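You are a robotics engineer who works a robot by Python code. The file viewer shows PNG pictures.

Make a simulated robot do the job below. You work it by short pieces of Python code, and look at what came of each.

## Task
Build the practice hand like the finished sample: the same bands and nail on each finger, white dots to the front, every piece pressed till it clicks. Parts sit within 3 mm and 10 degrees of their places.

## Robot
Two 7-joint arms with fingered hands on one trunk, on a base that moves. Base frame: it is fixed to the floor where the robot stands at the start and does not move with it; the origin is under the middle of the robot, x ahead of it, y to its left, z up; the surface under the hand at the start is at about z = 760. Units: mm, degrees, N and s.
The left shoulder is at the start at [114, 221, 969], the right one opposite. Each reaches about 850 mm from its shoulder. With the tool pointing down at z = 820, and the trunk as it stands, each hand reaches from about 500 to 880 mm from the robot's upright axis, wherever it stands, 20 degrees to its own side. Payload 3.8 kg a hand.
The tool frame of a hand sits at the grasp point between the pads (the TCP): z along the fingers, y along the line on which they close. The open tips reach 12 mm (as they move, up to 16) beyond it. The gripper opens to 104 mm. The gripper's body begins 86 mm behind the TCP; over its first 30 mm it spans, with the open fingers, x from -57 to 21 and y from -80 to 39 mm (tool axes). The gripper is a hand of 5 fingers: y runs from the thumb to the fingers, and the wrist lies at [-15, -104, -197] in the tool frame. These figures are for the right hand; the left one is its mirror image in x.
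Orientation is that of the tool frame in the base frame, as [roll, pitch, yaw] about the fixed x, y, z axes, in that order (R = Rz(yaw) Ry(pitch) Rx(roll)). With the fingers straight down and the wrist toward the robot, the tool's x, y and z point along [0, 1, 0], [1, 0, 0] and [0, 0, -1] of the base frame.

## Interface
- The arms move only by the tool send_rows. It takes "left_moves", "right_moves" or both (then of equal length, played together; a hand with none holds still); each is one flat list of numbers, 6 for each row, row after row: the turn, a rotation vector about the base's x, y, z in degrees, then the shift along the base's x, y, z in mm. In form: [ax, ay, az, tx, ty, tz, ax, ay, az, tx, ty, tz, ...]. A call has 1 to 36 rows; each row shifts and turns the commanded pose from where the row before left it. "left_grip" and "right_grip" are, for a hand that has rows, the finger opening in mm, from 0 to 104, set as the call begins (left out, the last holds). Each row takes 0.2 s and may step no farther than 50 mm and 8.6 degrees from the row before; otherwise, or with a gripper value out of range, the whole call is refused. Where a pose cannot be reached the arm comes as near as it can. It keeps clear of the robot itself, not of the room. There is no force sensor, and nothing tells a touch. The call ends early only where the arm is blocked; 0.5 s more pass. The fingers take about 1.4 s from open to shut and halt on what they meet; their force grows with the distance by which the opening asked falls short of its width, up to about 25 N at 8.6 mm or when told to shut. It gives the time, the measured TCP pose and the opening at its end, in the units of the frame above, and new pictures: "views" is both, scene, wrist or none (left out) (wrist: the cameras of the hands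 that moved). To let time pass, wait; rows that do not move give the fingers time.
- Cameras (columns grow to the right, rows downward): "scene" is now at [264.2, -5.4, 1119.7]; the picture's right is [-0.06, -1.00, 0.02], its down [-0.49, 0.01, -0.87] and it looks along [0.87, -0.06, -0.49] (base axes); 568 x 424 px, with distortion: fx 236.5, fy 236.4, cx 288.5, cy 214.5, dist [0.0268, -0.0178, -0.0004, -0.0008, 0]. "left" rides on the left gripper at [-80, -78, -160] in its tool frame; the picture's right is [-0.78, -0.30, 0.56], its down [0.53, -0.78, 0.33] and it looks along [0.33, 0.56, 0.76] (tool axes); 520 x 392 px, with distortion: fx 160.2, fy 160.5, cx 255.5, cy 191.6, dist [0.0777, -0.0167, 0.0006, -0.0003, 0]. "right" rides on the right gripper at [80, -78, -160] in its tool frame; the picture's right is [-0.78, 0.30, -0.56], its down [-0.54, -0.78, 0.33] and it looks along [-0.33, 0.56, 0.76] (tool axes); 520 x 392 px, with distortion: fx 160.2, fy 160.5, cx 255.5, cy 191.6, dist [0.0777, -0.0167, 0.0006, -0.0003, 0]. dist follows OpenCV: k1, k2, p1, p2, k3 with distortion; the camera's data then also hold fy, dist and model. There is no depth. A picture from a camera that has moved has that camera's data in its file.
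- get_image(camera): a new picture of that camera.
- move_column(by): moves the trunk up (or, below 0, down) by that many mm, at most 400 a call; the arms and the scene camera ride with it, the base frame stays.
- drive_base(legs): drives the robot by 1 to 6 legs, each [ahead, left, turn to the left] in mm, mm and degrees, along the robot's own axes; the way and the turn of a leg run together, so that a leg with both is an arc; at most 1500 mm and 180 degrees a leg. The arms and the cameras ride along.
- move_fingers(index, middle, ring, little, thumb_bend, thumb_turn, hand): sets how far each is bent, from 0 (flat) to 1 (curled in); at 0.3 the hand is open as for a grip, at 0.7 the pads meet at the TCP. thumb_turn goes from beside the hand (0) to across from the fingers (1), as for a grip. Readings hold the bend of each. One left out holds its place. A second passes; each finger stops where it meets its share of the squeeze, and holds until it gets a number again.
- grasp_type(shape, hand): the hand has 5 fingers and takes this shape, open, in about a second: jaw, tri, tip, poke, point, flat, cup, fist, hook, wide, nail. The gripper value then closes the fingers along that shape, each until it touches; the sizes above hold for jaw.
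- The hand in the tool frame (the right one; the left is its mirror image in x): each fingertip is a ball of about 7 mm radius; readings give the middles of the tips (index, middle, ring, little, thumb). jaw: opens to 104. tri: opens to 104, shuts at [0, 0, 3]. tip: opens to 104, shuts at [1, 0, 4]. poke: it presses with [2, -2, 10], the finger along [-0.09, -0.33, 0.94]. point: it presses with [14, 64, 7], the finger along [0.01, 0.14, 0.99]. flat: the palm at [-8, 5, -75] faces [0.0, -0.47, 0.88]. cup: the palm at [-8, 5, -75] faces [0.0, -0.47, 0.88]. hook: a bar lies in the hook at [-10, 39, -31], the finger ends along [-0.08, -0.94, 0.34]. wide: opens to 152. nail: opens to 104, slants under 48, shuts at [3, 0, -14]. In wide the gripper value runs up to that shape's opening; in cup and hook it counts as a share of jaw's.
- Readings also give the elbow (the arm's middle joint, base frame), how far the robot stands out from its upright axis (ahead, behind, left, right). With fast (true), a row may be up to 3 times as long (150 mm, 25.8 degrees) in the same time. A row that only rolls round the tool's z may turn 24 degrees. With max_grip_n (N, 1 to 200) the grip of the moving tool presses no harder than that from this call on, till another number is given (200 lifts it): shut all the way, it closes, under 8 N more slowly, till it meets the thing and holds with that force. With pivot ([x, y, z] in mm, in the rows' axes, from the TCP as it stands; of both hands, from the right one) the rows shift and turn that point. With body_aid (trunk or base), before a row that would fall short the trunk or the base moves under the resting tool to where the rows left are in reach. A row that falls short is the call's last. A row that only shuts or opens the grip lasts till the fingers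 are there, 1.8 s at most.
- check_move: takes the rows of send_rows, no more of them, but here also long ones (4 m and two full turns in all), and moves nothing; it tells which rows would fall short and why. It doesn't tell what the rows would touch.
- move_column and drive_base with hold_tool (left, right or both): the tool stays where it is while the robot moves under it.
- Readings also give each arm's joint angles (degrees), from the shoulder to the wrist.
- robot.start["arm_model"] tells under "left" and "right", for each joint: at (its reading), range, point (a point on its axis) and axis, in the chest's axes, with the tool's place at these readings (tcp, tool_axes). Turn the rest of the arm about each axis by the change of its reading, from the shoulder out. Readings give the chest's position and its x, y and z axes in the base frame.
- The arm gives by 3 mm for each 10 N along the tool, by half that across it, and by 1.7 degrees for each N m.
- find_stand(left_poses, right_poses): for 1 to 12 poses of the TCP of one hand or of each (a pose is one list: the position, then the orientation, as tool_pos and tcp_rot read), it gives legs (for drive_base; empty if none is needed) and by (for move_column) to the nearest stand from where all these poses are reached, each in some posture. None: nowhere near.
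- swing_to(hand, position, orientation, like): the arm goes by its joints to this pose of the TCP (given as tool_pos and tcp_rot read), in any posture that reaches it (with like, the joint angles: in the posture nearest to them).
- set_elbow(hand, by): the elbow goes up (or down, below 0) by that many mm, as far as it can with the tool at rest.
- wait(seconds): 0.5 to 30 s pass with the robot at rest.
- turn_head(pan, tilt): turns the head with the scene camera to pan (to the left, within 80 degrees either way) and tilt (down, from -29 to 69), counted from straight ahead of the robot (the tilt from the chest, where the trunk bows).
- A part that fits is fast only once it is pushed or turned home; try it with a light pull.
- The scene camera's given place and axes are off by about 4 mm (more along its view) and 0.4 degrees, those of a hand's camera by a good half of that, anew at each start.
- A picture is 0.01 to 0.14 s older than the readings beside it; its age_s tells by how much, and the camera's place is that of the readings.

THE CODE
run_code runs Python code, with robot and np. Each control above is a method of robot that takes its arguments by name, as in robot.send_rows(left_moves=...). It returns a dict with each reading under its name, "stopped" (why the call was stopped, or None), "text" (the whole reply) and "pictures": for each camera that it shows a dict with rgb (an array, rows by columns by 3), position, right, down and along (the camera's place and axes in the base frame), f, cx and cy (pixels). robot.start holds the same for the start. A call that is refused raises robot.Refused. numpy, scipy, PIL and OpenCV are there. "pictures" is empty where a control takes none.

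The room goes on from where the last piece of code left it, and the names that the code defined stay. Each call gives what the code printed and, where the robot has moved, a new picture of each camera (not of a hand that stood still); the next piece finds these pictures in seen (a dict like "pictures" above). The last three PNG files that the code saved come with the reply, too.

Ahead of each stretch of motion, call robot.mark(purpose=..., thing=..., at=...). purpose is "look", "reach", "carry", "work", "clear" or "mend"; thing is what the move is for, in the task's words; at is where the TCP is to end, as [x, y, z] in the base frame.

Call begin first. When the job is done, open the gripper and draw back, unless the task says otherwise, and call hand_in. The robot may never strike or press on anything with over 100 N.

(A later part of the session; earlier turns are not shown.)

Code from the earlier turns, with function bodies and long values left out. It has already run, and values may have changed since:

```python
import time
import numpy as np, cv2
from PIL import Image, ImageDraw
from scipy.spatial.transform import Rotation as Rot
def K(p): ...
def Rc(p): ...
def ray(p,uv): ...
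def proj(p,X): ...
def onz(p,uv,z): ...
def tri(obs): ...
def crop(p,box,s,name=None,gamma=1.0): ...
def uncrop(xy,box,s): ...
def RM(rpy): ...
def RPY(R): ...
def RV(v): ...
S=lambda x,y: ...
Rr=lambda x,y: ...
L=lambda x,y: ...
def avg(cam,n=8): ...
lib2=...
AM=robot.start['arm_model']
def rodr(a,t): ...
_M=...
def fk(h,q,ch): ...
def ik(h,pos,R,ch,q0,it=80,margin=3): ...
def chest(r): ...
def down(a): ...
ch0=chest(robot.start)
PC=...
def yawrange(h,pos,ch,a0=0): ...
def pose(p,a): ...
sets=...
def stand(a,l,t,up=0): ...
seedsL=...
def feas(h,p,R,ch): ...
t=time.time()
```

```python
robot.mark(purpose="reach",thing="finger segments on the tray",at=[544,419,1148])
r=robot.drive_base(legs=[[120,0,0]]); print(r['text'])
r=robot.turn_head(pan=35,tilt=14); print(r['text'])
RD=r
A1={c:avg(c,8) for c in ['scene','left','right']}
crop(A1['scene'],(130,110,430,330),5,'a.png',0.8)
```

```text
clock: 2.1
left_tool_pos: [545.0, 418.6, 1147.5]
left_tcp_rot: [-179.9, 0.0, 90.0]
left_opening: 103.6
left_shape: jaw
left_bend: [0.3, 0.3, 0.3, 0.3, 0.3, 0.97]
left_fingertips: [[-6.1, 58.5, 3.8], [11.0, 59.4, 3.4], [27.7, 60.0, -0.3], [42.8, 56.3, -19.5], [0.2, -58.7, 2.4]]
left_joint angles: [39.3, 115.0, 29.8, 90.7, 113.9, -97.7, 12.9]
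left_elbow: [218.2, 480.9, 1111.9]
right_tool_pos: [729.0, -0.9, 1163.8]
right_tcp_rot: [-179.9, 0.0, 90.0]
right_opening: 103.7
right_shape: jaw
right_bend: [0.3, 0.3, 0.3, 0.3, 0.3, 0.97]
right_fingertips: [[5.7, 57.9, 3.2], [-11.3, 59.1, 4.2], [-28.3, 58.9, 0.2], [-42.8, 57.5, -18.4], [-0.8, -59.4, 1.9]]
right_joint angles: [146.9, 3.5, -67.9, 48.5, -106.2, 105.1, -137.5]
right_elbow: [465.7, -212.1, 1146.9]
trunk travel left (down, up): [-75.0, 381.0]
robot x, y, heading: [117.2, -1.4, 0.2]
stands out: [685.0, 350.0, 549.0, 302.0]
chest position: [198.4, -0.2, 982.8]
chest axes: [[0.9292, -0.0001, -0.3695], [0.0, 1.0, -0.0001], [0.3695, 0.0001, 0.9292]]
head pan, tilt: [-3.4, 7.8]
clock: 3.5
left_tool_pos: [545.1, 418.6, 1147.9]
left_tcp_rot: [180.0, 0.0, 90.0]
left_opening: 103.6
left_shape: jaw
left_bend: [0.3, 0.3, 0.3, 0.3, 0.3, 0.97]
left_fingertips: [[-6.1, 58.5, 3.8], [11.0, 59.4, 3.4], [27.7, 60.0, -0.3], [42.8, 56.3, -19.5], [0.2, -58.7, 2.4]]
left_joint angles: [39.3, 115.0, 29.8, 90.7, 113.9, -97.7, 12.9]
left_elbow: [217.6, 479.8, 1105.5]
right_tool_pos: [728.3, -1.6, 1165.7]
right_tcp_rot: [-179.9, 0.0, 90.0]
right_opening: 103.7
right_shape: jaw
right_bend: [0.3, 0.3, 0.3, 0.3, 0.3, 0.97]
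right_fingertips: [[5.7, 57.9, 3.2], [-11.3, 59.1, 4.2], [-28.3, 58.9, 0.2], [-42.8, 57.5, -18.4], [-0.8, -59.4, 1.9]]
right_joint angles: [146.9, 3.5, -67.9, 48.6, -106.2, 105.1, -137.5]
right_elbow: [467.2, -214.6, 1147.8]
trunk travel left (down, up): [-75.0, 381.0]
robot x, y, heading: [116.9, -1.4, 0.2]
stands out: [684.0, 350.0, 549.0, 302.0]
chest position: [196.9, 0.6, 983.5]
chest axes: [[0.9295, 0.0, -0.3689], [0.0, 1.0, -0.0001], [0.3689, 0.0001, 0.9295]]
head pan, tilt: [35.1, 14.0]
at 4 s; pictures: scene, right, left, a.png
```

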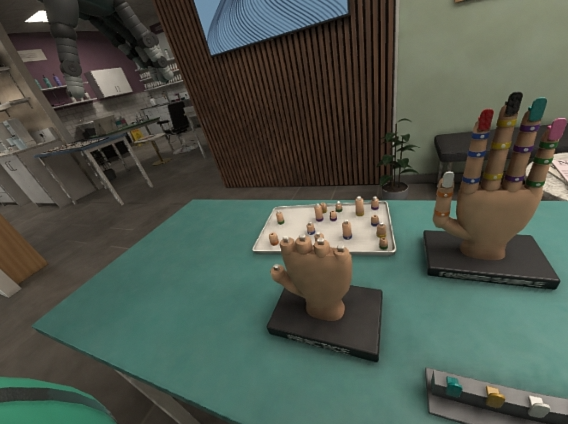

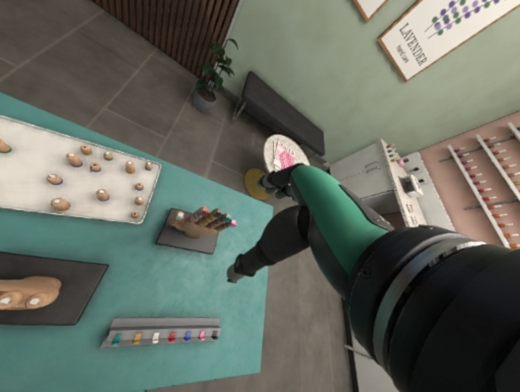

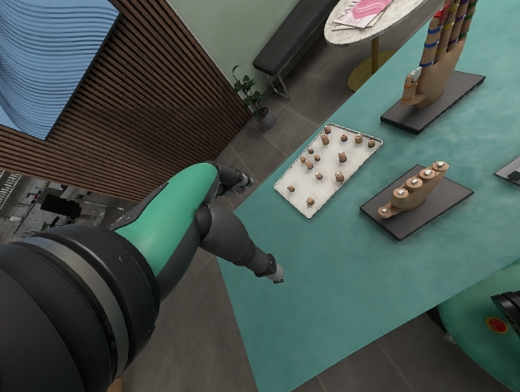

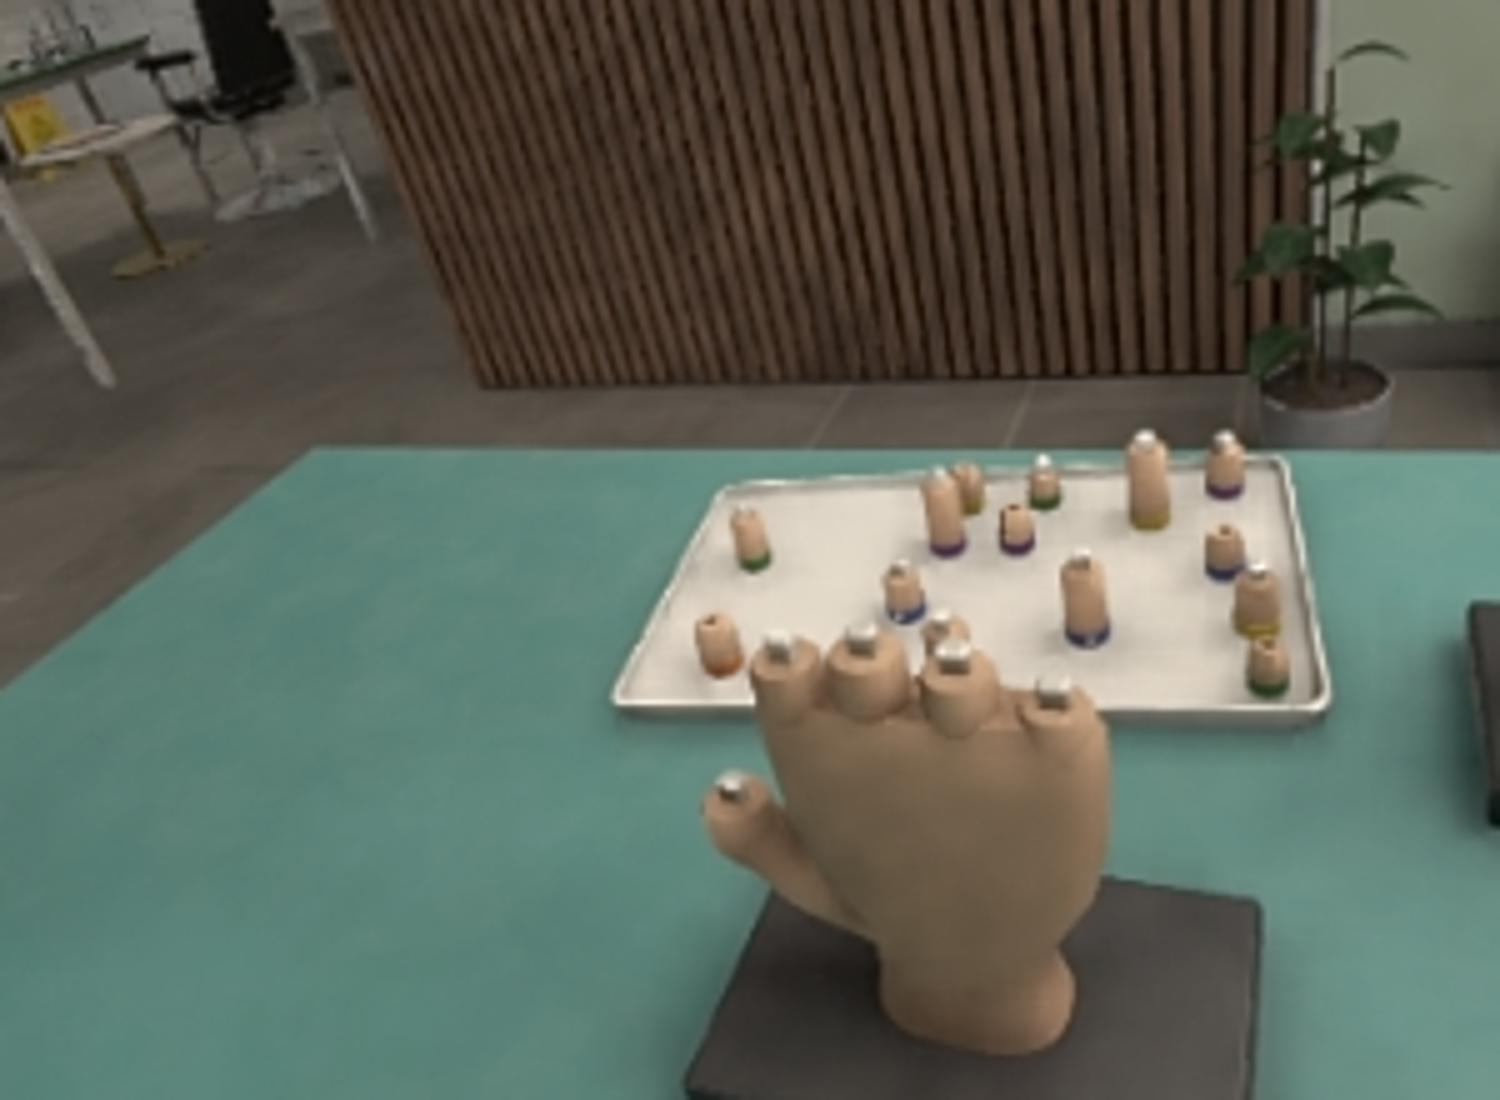

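```python
print({k:v for k,v in A1['scene'].items() if k!='rgb'})
crop(A1['scene'],(260,188,400,268),11,'a.png',0.8)
crop(A1['scene'],(425,85,568,235),9,'b.png',0.7)
crop(A1['left'],(270,115,460,235),8,'c.png',0.9)
```

```text
{'position': array([ 365.2,   54.5, 1116.1]), 'right': array([ 0.5, -0.8, -0.2]), 'down': array([-0.5, -0.1, -0.8]), 'along': array([ 0.6,  0.6, -0.5]), 'f': 236.5, 'cx': 288.5, 'cy': 214.5, 'fy': 236.4, 'dist': array([ 0., -0., -0., -0.,  0.]), 'model': 'radial', 'age_s': 0.025, 'sd': np.float32(0.70217663), 'read': {'stopped': None, 'taken': ''}}
at 4 s; pictures: a.png, b.png, c.png
```

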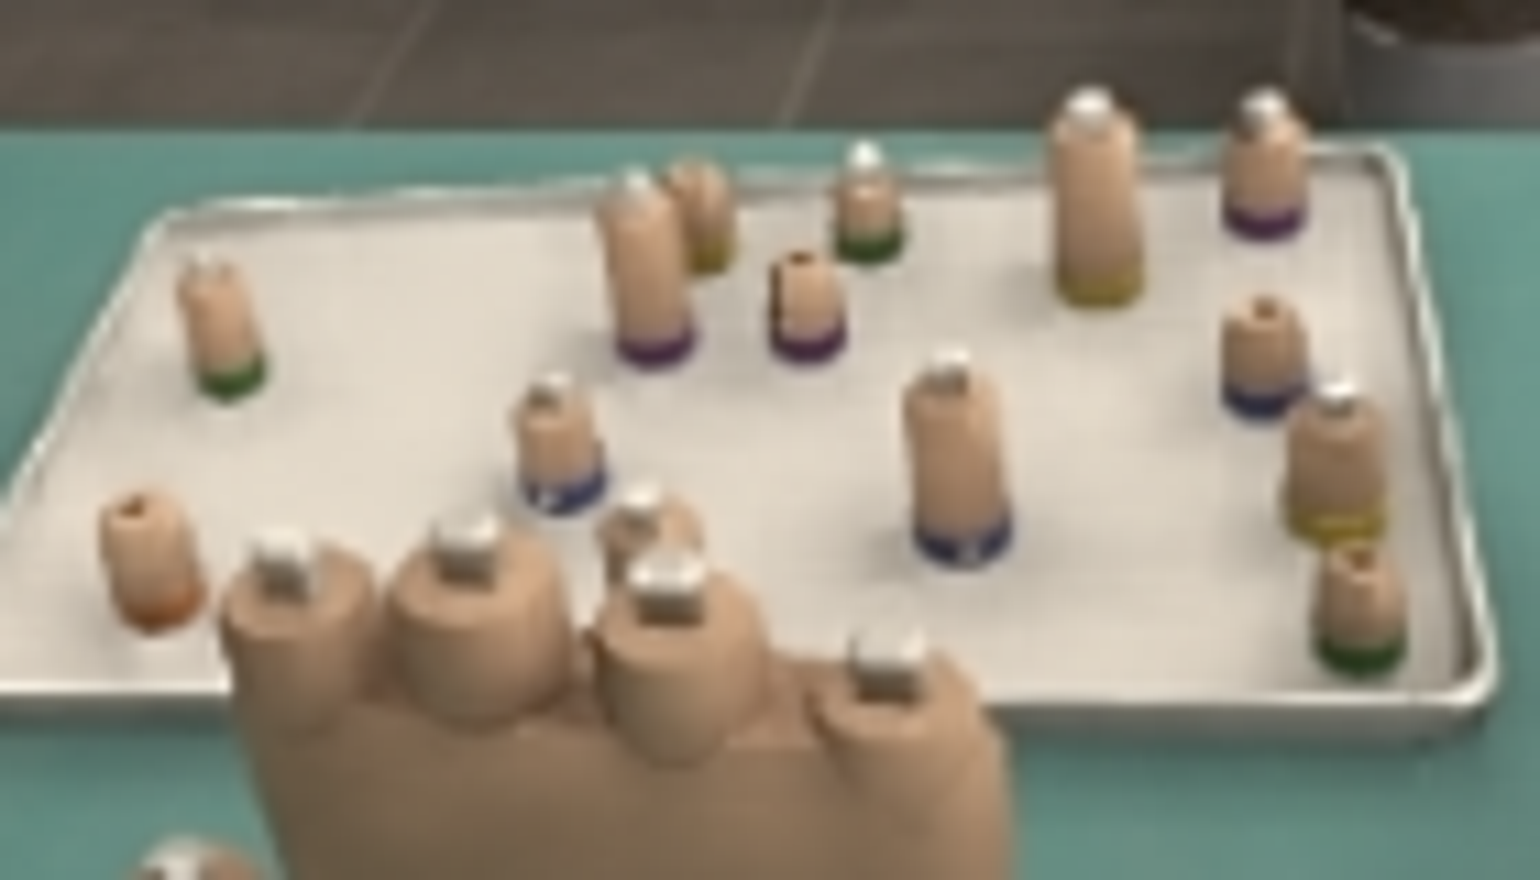

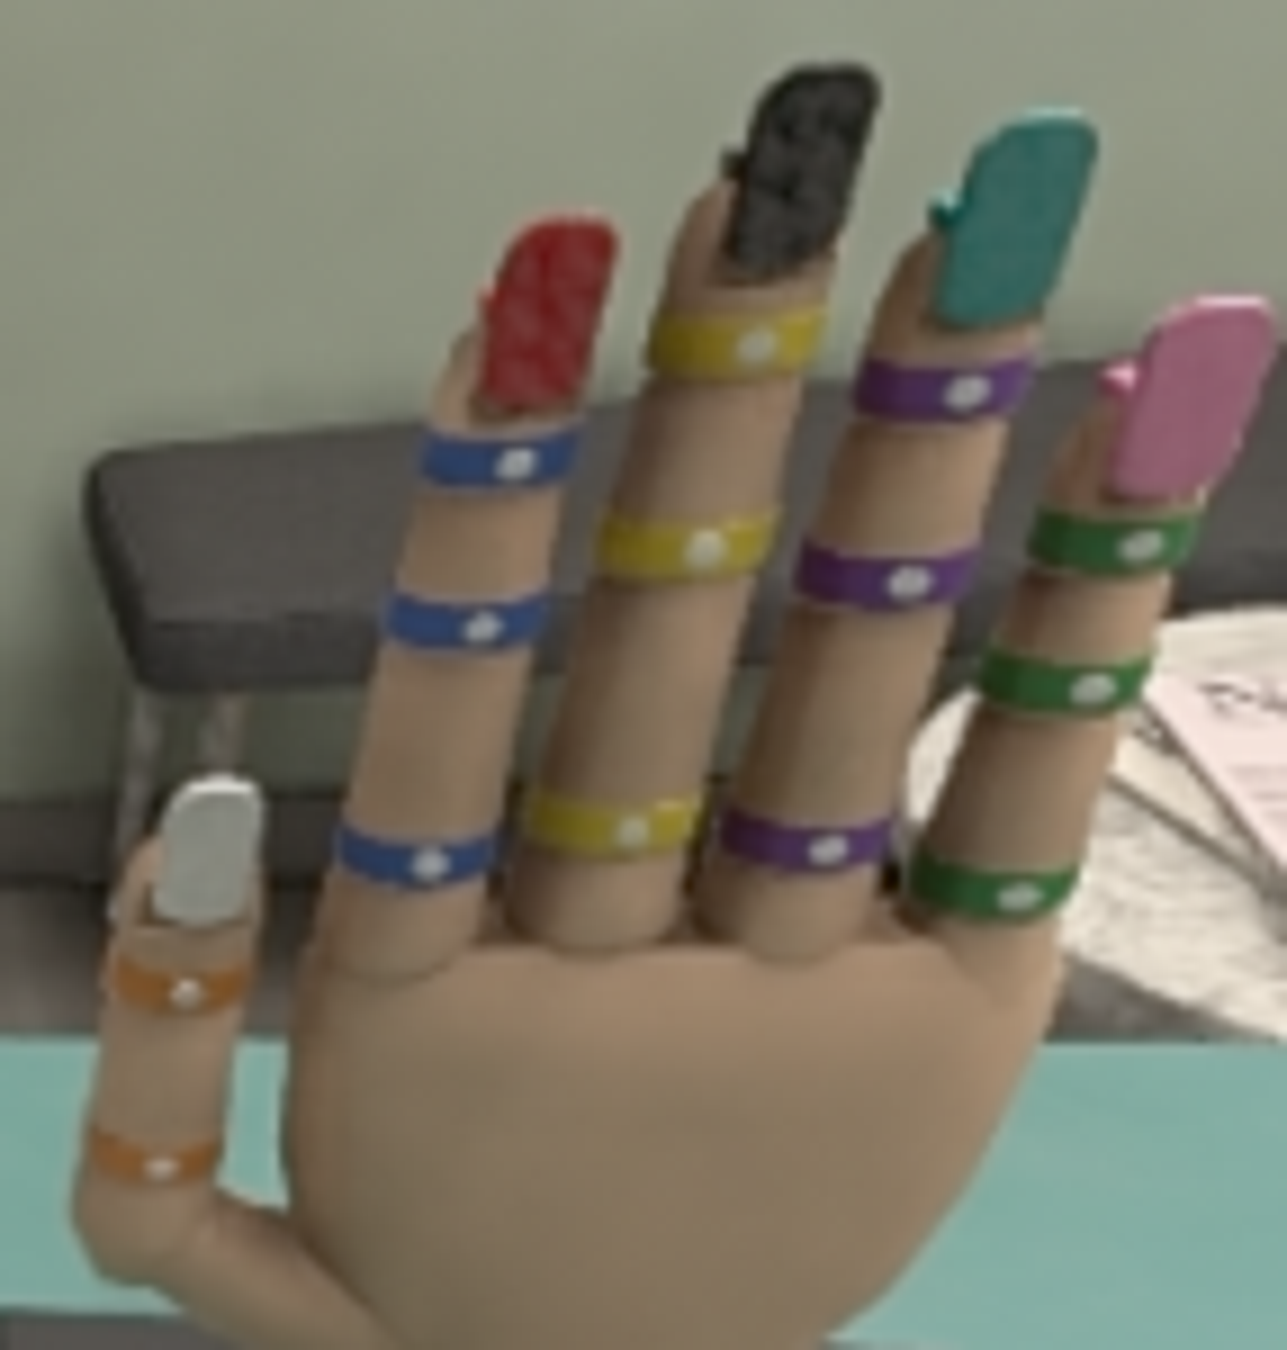

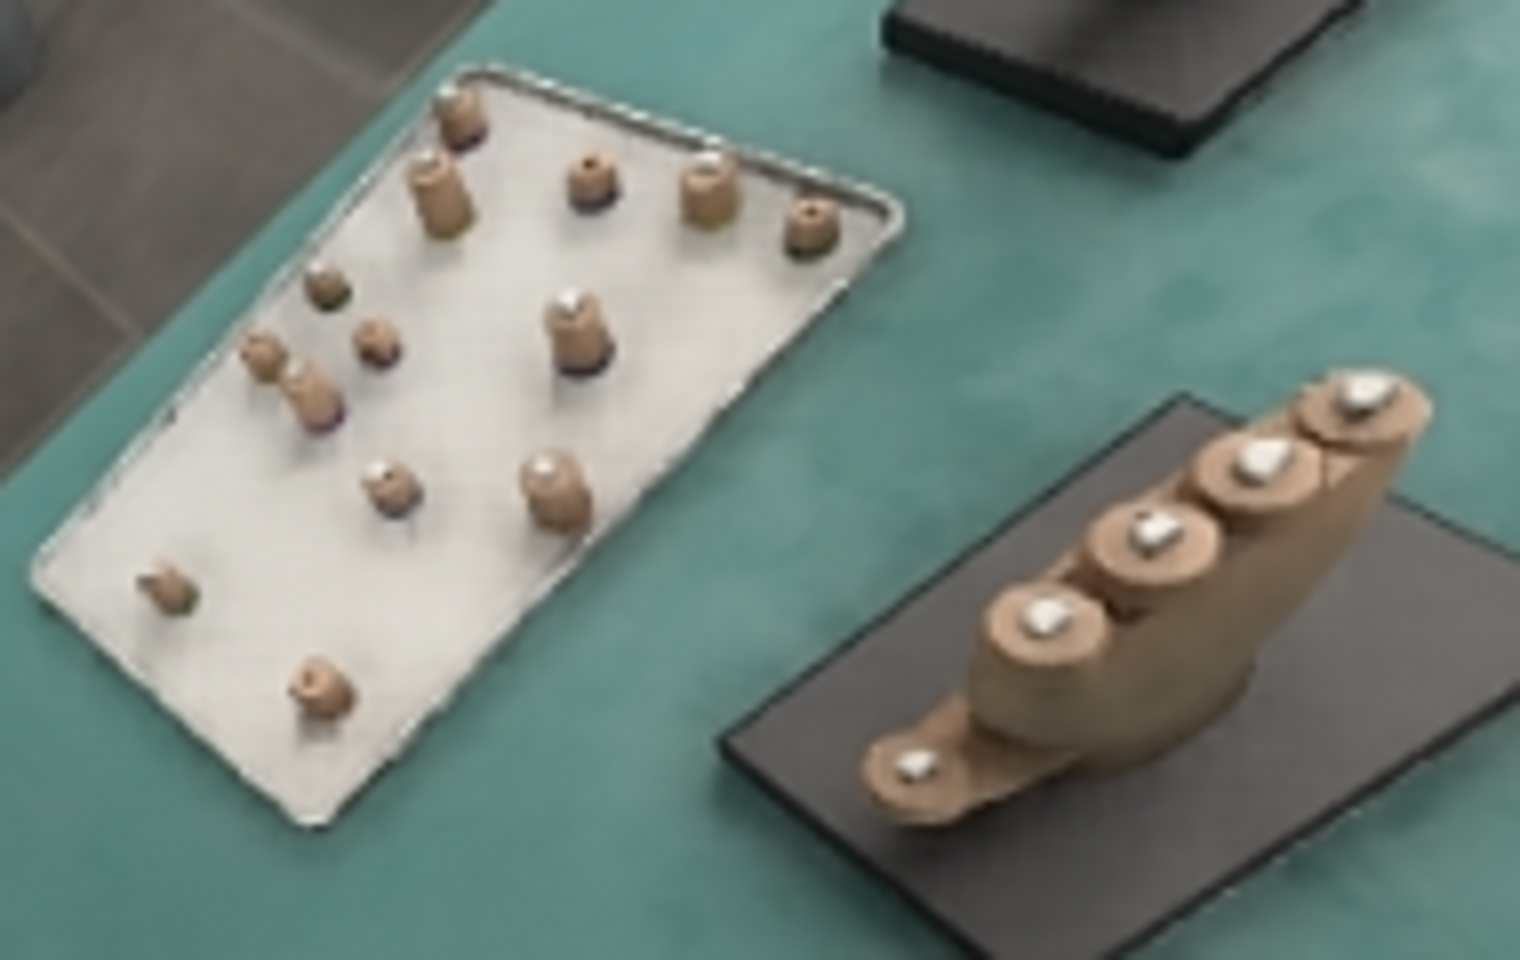

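```python
lib3 = r'''
import pickle
LOG=globals().get('LOG',[]); IMS=globals().get('IMS',[])
def yawof(R): return (np.degrees(np.arctan2(R[1,1],R[0,1])))
def rows_for(p0,R0,wps,smooth=3):
    # wps: (pos,R,mm per row,deg per row); corners are blended and the ends ramped
    T=[0];Ps=[np.array(p0,float)];Rs=[R0]
    for w in wps:
        p=np.array(w[0],float);R=w[1];v=w[2] if len(w)>2 else 40;om=w[3] if len(w)>3 else 8
        a=np.degrees(Rot.from_matrix(R@Rs[-1].T).magnitude())
        T.append(T[-1]+max(np.linalg.norm(p-Ps[-1])/v,a/om,1e-3));Ps.append(p);Rs.append(R)
    n=int(np.ceil(T[-1]-1e-6));T=np.array(T)*n/T[-1];Ps=np.array(Ps)
    from scipy.spatial.transform import Slerp
    sl=Slerp(T,Rot.from_matrix(Rs));ts=np.clip(np.arange(n+1),0,T[-1])
    pp=np.c_[[np.interp(ts,T,Ps[:,i]) for i in range(3)]].T;rr=sl(ts)
    if smooth>1:
        idx=[np.clip(np.arange(k-smooth+1,k+1),0,n) for k in range(n+smooth)]
        pp=np.array([pp[i].mean(0) for i in idx]);rr=Rot.concatenate([rr[i].mean() for i in idx])
    rows=[np.r_[(rr[k+1]*rr[k].inv()).as_rotvec(degrees=True),pp[k+1]-pp[k]] for k in range(len(pp)-1)]
    return np.array(rows),pp,rr.as_matrix()
def flat(rows): return [float(round(x,4)) for x in np.ravel(rows)]
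def note(r,h=None):
    global RD
    RD={k:v for k,v in r.items() if k!='pictures'}
    LOG.append((h,{k:(v[0].copy(),v[1].copy()) for k,v in CMD.items()},RD))
def show(h='left'):
    p=np.array(RD[h+'_tool_pos']);R=RM(RD[h+'_tcp_rot'])
    print(h,'t',RD['clock'],'pos',p,'yaw %.1f'%yawof(R),'err',p-CMD[h][0],'rot',Rot.from_matrix(R@CMD[h][1].T).as_rotvec(degrees=True),'open',RD[h+'_opening'],'stopped',RD['stopped'])
    print('   q',RD[h+'_joint angles'],'elbow',RD[h+'_elbow'],'chest',RD['chest position'])
    print('   tips',RD[h+'_fingertips'],RD[h+'_bend'])
def chk(h,wps,smooth=3):
    rows,pp,rr=rows_for(*CMD[h],wps,smooth)
    r=robot.check_move(**{h+'_moves':flat(rows[:36])}); print(len(rows),'rows:',r['text']); return r
def go(h,wps,grip=None,smooth=3,quiet=False,**kw):
    rows,pp,rr=rows_for(*CMD[h],wps,smooth)
    for s in range(0,len(rows),36):
        a={h+'_moves':flat(rows[s:s+36])}
        if grip is not None and s==0: a[h+'_grip']=float(grip)
        r=robot.send_rows(**a,**kw)
        e=min(s+36,len(rows));CMD[h]=(pp[e].copy(),rr[e].copy());note(r,h)
        if r['stopped'] or np.linalg.norm(np.array(r[h+'_tool_pos'])-pp[e])>12:
            print(r['text']);raise RuntimeError('stopped or short')
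    if not quiet: show(h)
    return r
def grip(h,w,n=1,**kw):
    r=robot.send_rows(**{h+'_moves':[0.]*6*n,h+'_grip':float(w)},**kw);note(r,h);show(h);return r
def avg(cam,n=None):
    n=n or {'scene':3,'left':10,'right':8}[cam]
    ims=[]
    for i in range(n):
        r=robot.get_image(camera=cam); p=r['pictures'][cam]; ims.append(p['rgb'].astype(np.float32))
    q=dict(p); q['rgb']=np.mean(ims,0).astype(np.float32); q['cam']=cam; q['read']=RD; q['cmd']={k:(v[0].copy(),v[1].copy()) for k,v in CMD.items()}; q['id']=len(IMS)
    IMS.append(q); return q
def around(p,X,w,h,s,name=None,gamma=0.85):
    u=np.round(proj(p,X)).astype(int); box=(u[0]-w//2,u[1]-h//2,u[0]+w//2,u[1]+h//2)
    im=crop(p,box,s,name,gamma); return im,box
def sheet(ims,cols,name):
    w=max(i.width for i in ims);h=max(i.height for i in ims);rows=(len(ims)+cols-1)//cols
    o=Image.new('RGB',(w*cols,h*rows))
    for k,i in enumerate(ims): o.paste(i,((k%cols)*w,(k//cols)*h))
    o.save(name)
def label(im,t): ImageDraw.Draw(im).text((4,2),t,fill=(255,0,0),font_size=20); return im
'''
open('lib3.py','w').write(lib3); exec(lib3)
CMD={'left':(np.array([544.6,418.3,1147.7]),down(0)),'right':(np.array([728.6,-1.6,1164.4]),down(0))}
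robot.mark(purpose="reach",thing="orange base segment of the thumb",at=[714,277,795])
r=robot.grasp_type(shape='tri',hand='left'); note(r,'left'); show()
r=chk('left',[((700,450,960),down(0)),((790,400,890),down(45))]); print({k:v for k,v in r.items() if k!='text'})
```

```text
left t 4.4 pos [ 545.1  418.6 1148. ] yaw -0.0 err [0.5 0.3 0.3] rot [0. 0. 0.] open 102.3 stopped None
   q [39.3, 115.0, 29.8, 90.7, 113.9, -97.7, 12.9] elbow [217.6, 480.3, 1109.3] chest [196.9, 0.6, 983.5]
   tips [[-8.6, 58.2, 3.4], [9.5, 58.8, 4.6], [25.8, -7.9, -50.1], [35.6, -9.3, -56.1], [0.2, -58.7, 2.4]] [0.31, 0.3, 0.92, 0.92, 0.3, 0.97]
14 rows: every row is in reach
left fingertips at the last pose, as now bent (base frame): [[837.0, 436.0, 887.0], [826.0, 449.0, 886.0], [767.0, 413.0, 940.0], [758.0, 420.0, 946.0], [749.0, 359.0, 888.0]]
{'stopped': None, 'every row is in reach': '', 'left fingertips at the last pose, as now bent (base frame)': [[837.0, 436.0, 887.0], [826.0, 449.0, 886.0], [767.0, 413.0, 940.0], [758.0, 420.0, 946.0], [749.0, 359.0, 888.0]], 'pictures': {}}
at 4 s; pictures: scene
```

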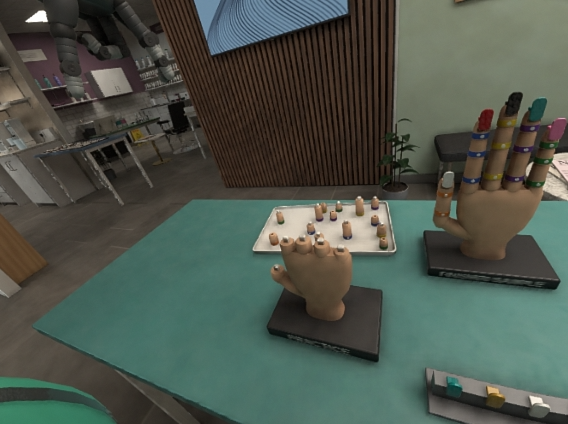

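```python
robot.mark(purpose="look",thing="white dots of the segments on the tray",at=[800,500,890])
chk('left',[((800,500,890),down(10))])
go('left',[((800,500,890),down(10))],grip=44)
B1=avg('left',16);B1s=avg('scene')
around(B1,(790,290,780),190,190,7,'a.png')
```

```text
12 rows: every row is in reach
left fingertips at the last pose, as now bent (base frame): [[858.0, 503.0, 887.0], [856.0, 519.0, 886.0], [788.0, 524.0, 940.0], [785.0, 534.0, 946.0], [742.0, 490.0, 888.0]]
left t 7.3 pos [799.2 498.7 887.7] yaw 9.7 err [-0.8 -1.3 -2.3] rot [-0.2  0.1 -0.3] open 43.9 stopped None
   q [-17.9, 124.2, 29.9, 68.0, 114.2, -50.3, 8.9] elbow [366.2, 456.8, 1091.2] chest [197.1, 0.6, 983.5]
   tips [[-8.6, 29.1, 3.9], [8.7, 29.2, 4.0], [25.2, -7.5, -55.2], [37.4, -8.5, -61.4], [0.0, -29.9, 2.8]] [0.53, 0.53, 0.95, 0.96, 0.53, 1.0]
at 7 s; pictures: scene, left, a.png
```

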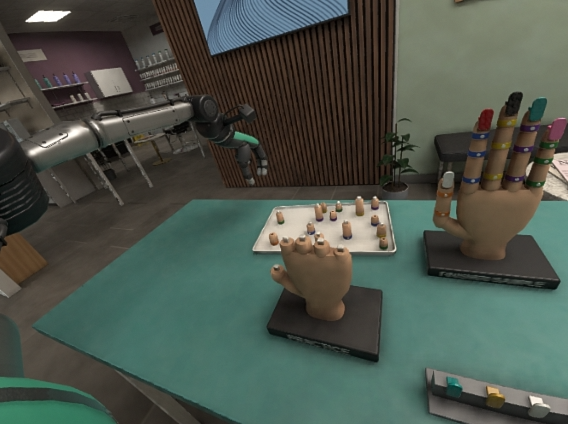

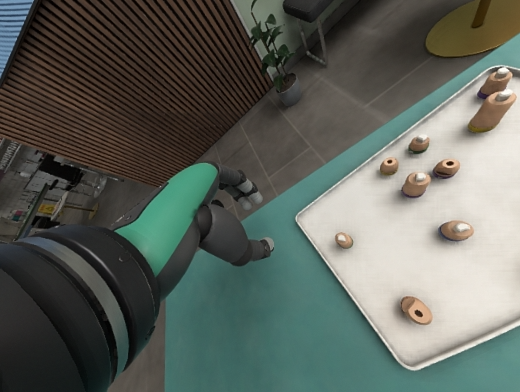

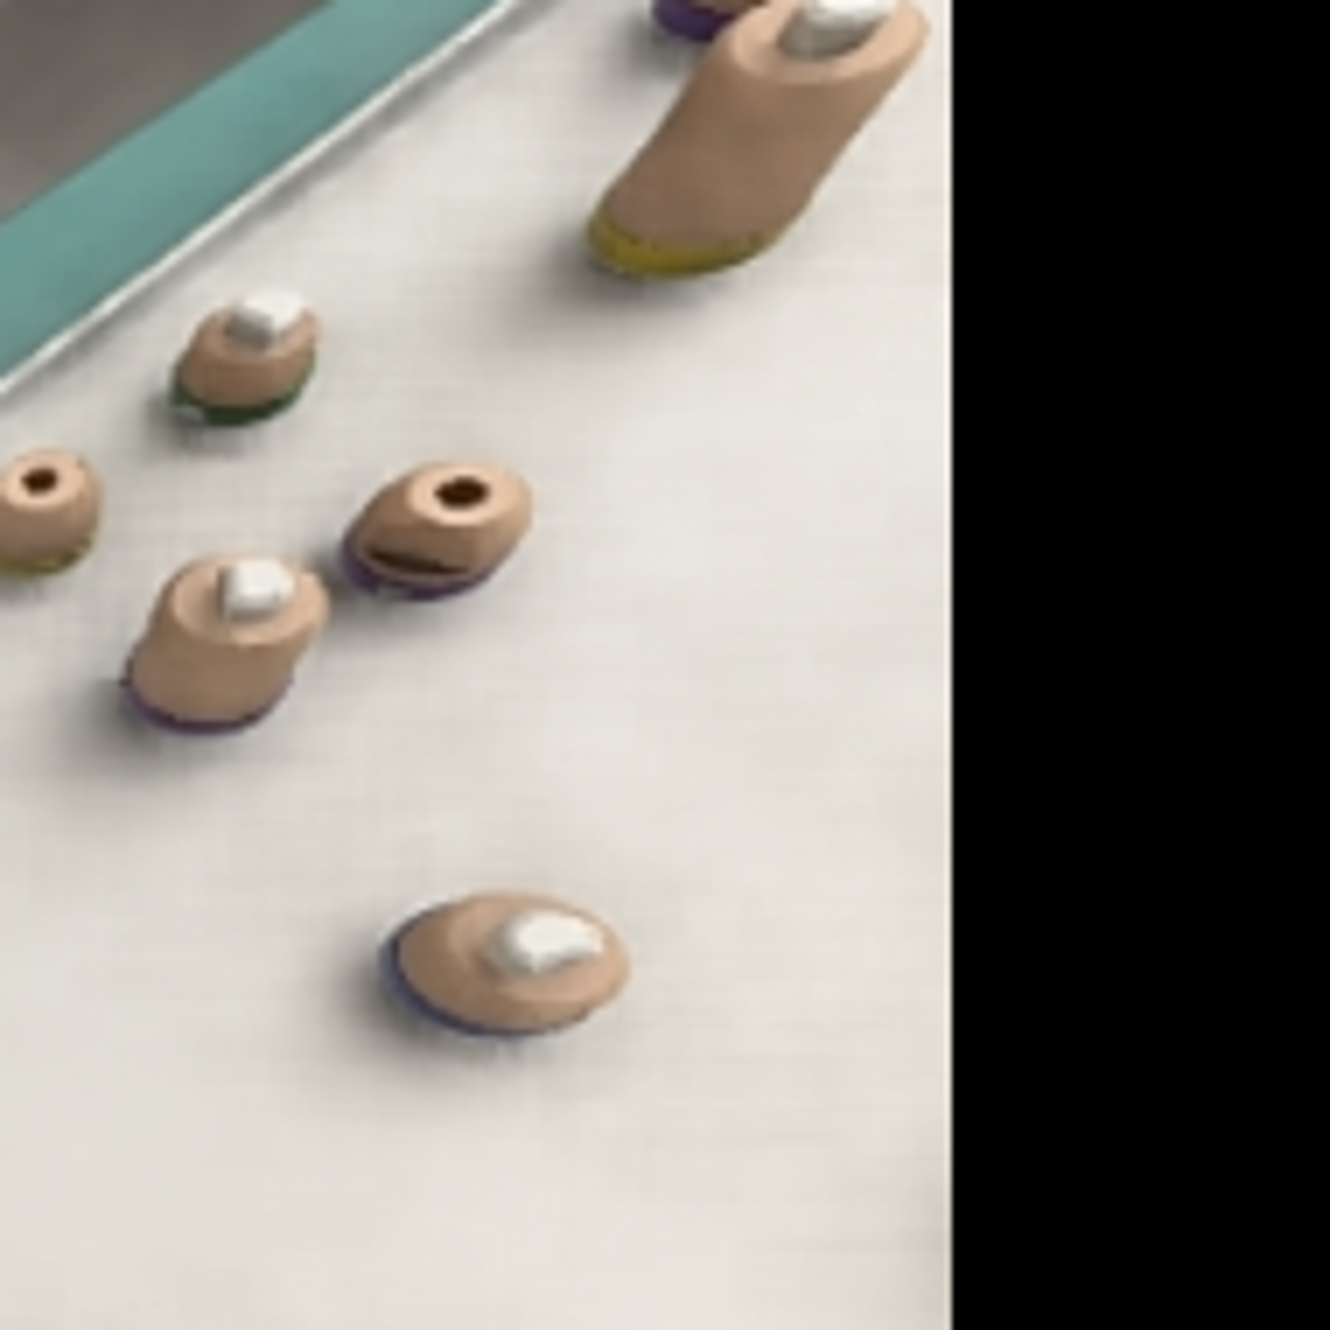

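```python
lib4=r'''
def warp(p,X,gamma=0.9):
    uv=proj(p,X.reshape(-1,3)).reshape(X.shape[0],X.shape[1],2).astype(np.float32)
    c=(X-p['position'])@Rc(p).T
    bad=(c[...,2]<=0)|(np.hypot(c[...,0],c[...,1])>2.0*c[...,2]); uv[bad]=-99
    a=cv2.remap(np.asarray(p['rgb'],np.float32),uv[...,0],uv[...,1],cv2.INTER_CUBIC)
    return Image.fromarray((255*np.clip(a/255,0,1)**gamma).astype(np.uint8))
def topview(p,C,half=20,s=8,gamma=0.9):
    # picture up = +x, picture left = +y
    g=(np.arange(2*half*s)+.5)/s-half
    X=np.stack([C[0]-g[:,None]+0*g[None],C[1]-g[None]+0*g[:,None],C[2]+0*g[None]*g[:,None]],-1)
    return warp(p,X,gamma)
def vaxes(p,C):
    d=np.array(C,float)-p['position'];D=np.linalg.norm(d);d/=D
    r=np.cross(d,[0,0,1.]);r/=np.linalg.norm(r);u=np.cross(r,d);return d,r,u,D
def faceview(p,C,half=25,s=7,gamma=0.9):
    d,r,u,D=vaxes(p,C);g=(np.arange(2*half*s)+.5)/s-half
    X=np.array(C,float)+g[None,:,None]*r-g[:,None,None]*u
    return warp(p,X,gamma)
def toface(p,C,X,half=25,s=7):
    d,r,u,D=vaxes(p,C);Y=np.array(X,float).reshape(-1,3)-p['position'];Y=Y*(D/(Y@d))[:,None]
    return np.c_[(Y@r+half)*s-.5,(half-Y@u)*s-.5]
def fromface(p,C,xy,half=25,s=7):
    d,r,u,D=vaxes(p,C);return proj(p,np.array(C,float)+r*((xy[0]+.5)/s-half)+u*(half-(xy[1]+.5)/s))
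def azel(p,C):
    d=p['position']-np.array(C,float);return np.degrees(np.arctan2(d[1],d[0]))%360,np.degrees(np.arcsin(d[2]/np.linalg.norm(d)))
'''
open('lib4.py','w').write(lib4); exec(lib4)
TP={'o1':(714,277,801),'o3':(690,393,791),'b1':(766,236,806),'b2':(756,323,793),'b3':(826,193,790),'y1':(859,238,816),'y2':(790,167,801),'y3':(848,335,792),'p1':(810,329,811),'p2':(893,210,800),'p3':(819,292,790),'g1':(768,427,801),'g2':(860,295,792),'g3':(756,154,787)}
ns=['o3','g1','b2','p1','y3','p3','g2','y1','p2']
sheet([label(faceview(B1,(TP[n][0],TP[n][1],(TP[n][2]+762)/2),28,7),'%s %.0f %.0f'%(n,*azel(B1,TP[n]))) for n in ns],3,'a.png')
```

```text
at 7 s; pictures: a.png
```

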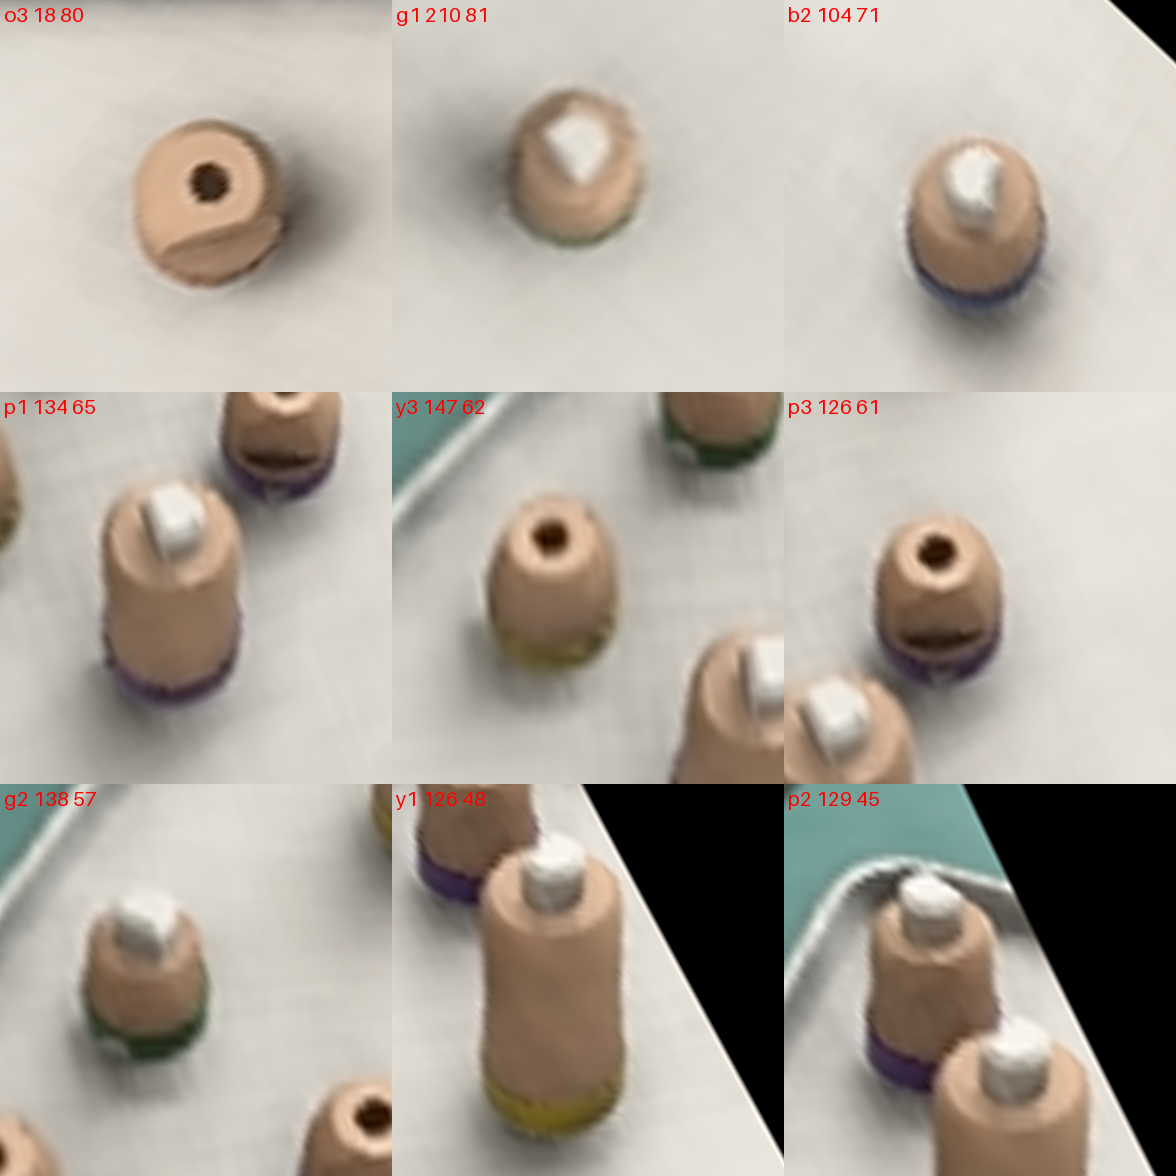

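```python
robot.mark(purpose="look",thing="white dots of the segments on the tray",at=[810,305,865])
chk('left',[((810,305,865),down(45))])
go('left',[((810,305,865),down(45))])
B2=avg('left',16);B2s=avg('scene')
ns=list(TP)
sheet([label(faceview(B2,(TP[n][0],TP[n][1],(TP[n][2]+762)/2),24,7),'%s %.0f %.0f'%(n,*azel(B2,TP[n]))) for n in ns],4,'a.png')
```

```text
7 rows: every row is in reach
left fingertips at the last pose, as now bent (base frame): [[837.0, 320.0, 861.0], [824.0, 332.0, 861.0], [787.0, 318.0, 920.0], [777.0, 325.0, 927.0], [789.0, 284.0, 862.0]]
left t 9.8 pos [810.  303.9 865.4] yaw 45.0 err [ 0.  -1.1  0.4] rot [ 0.3 -0.1 -0. ] open 43.9 stopped None
   q [-29.2, 141.3, 47.2, 84.2, 83.8, -73.1, 85.3] elbow [431.2, 388.9, 1107.6] chest [196.8, 1.0, 984.5]
   tips [[-8.6, 29.1, 3.9], [8.7, 29.2, 4.0], [25.2, -7.5, -55.2], [37.4, -8.5, -61.4], [0.0, -29.9, 2.8]] [0.53, 0.53, 0.95, 0.96, 0.53, 1.0]
at 10 s; pictures: scene, left, a.png
```

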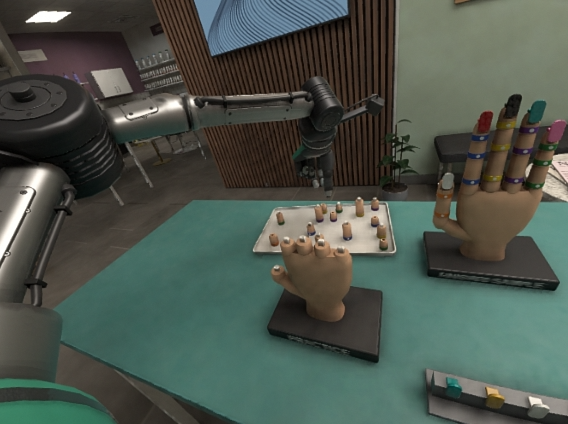

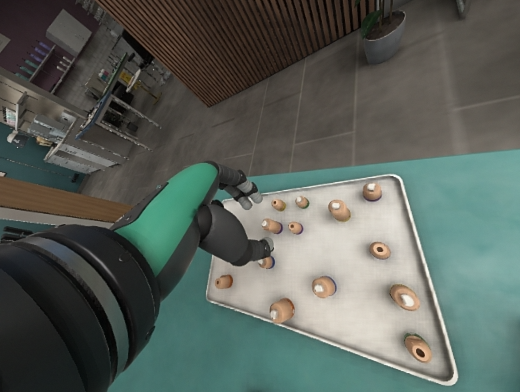

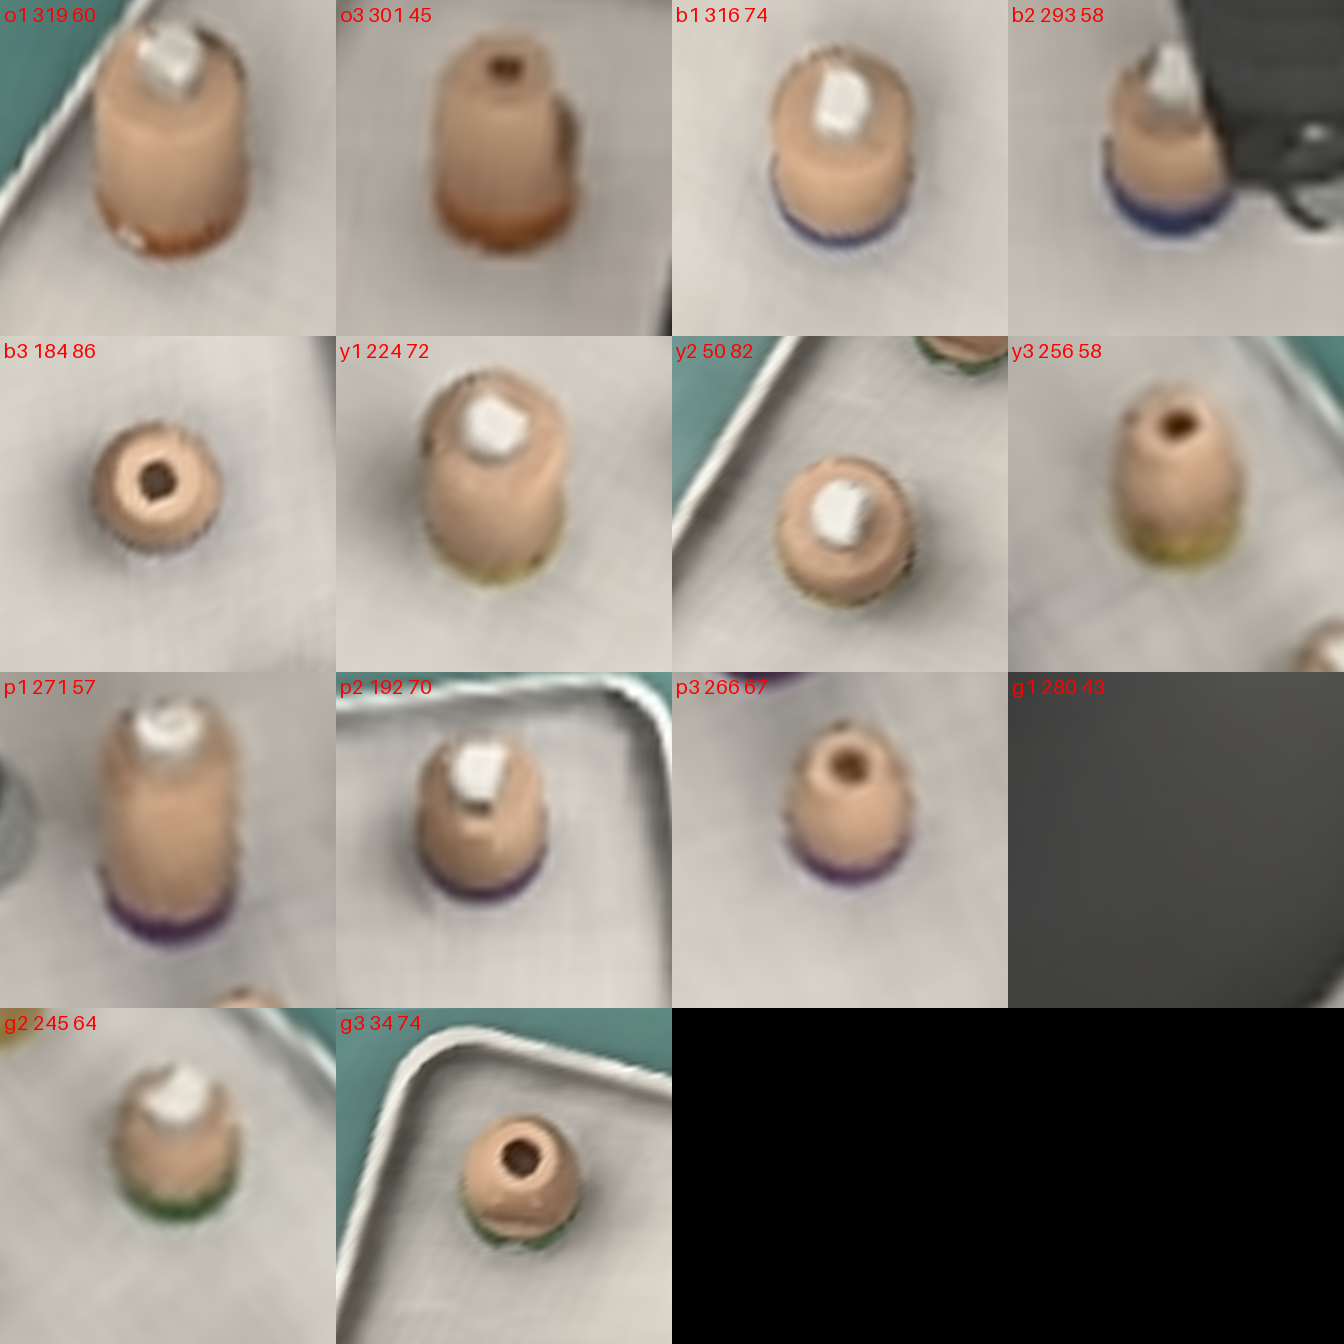

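```python
def planeview(p,O,e1,e2,r1,r2,s=8,gamma=0.8,grid=10):
    g1=r1[0]+(np.arange(int((r1[1]-r1[0])*s))+.5)/s; g2=r2[1]-(np.arange(int((r2[1]-r2[0])*s))+.5)/s
    X=np.array(O,float)+g1[None,:,None]*np.array(e1,float)+g2[:,None,None]*np.array(e2,float)
    im=warp(p,X,gamma);d=ImageDraw.Draw(im)
    if grid:
        for a in range(int(np.ceil(r1[0]/grid))*grid,int(r1[1]),grid):
            x=(a-r1[0])*s;d.line([(x,0),(x,10)],fill=(255,0,0));d.text((x+2,8),str(a),fill=(255,0,0),font_size=14)
        for a in range(int(np.ceil(r2[0]/grid))*grid,int(r2[1]),grid):
            y=(r2[1]-a)*s;d.line([(0,y),(10,y)],fill=(255,0,0));d.text((12,y-7),str(a),fill=(255,0,0),font_size=14)
    return im
planeview(A1['scene'],(780.6,-2,0),(0.2,-0.98,0),(0,0,1),(-90,60),(845,1045),7).save('a.png')
sheet([label(faceview(p,(TP[n][0],TP[n][1],(TP[n][2]+762)/2),32,6),'%s %.0f %.0f'%(n,*azel(p,TP[n]))) for n in ['y1','b1','p2','b3'] for p in (A1['scene'],B1,B2)],3,'b.png')
```

```text
at 10 s; pictures: a.png, b.png
```

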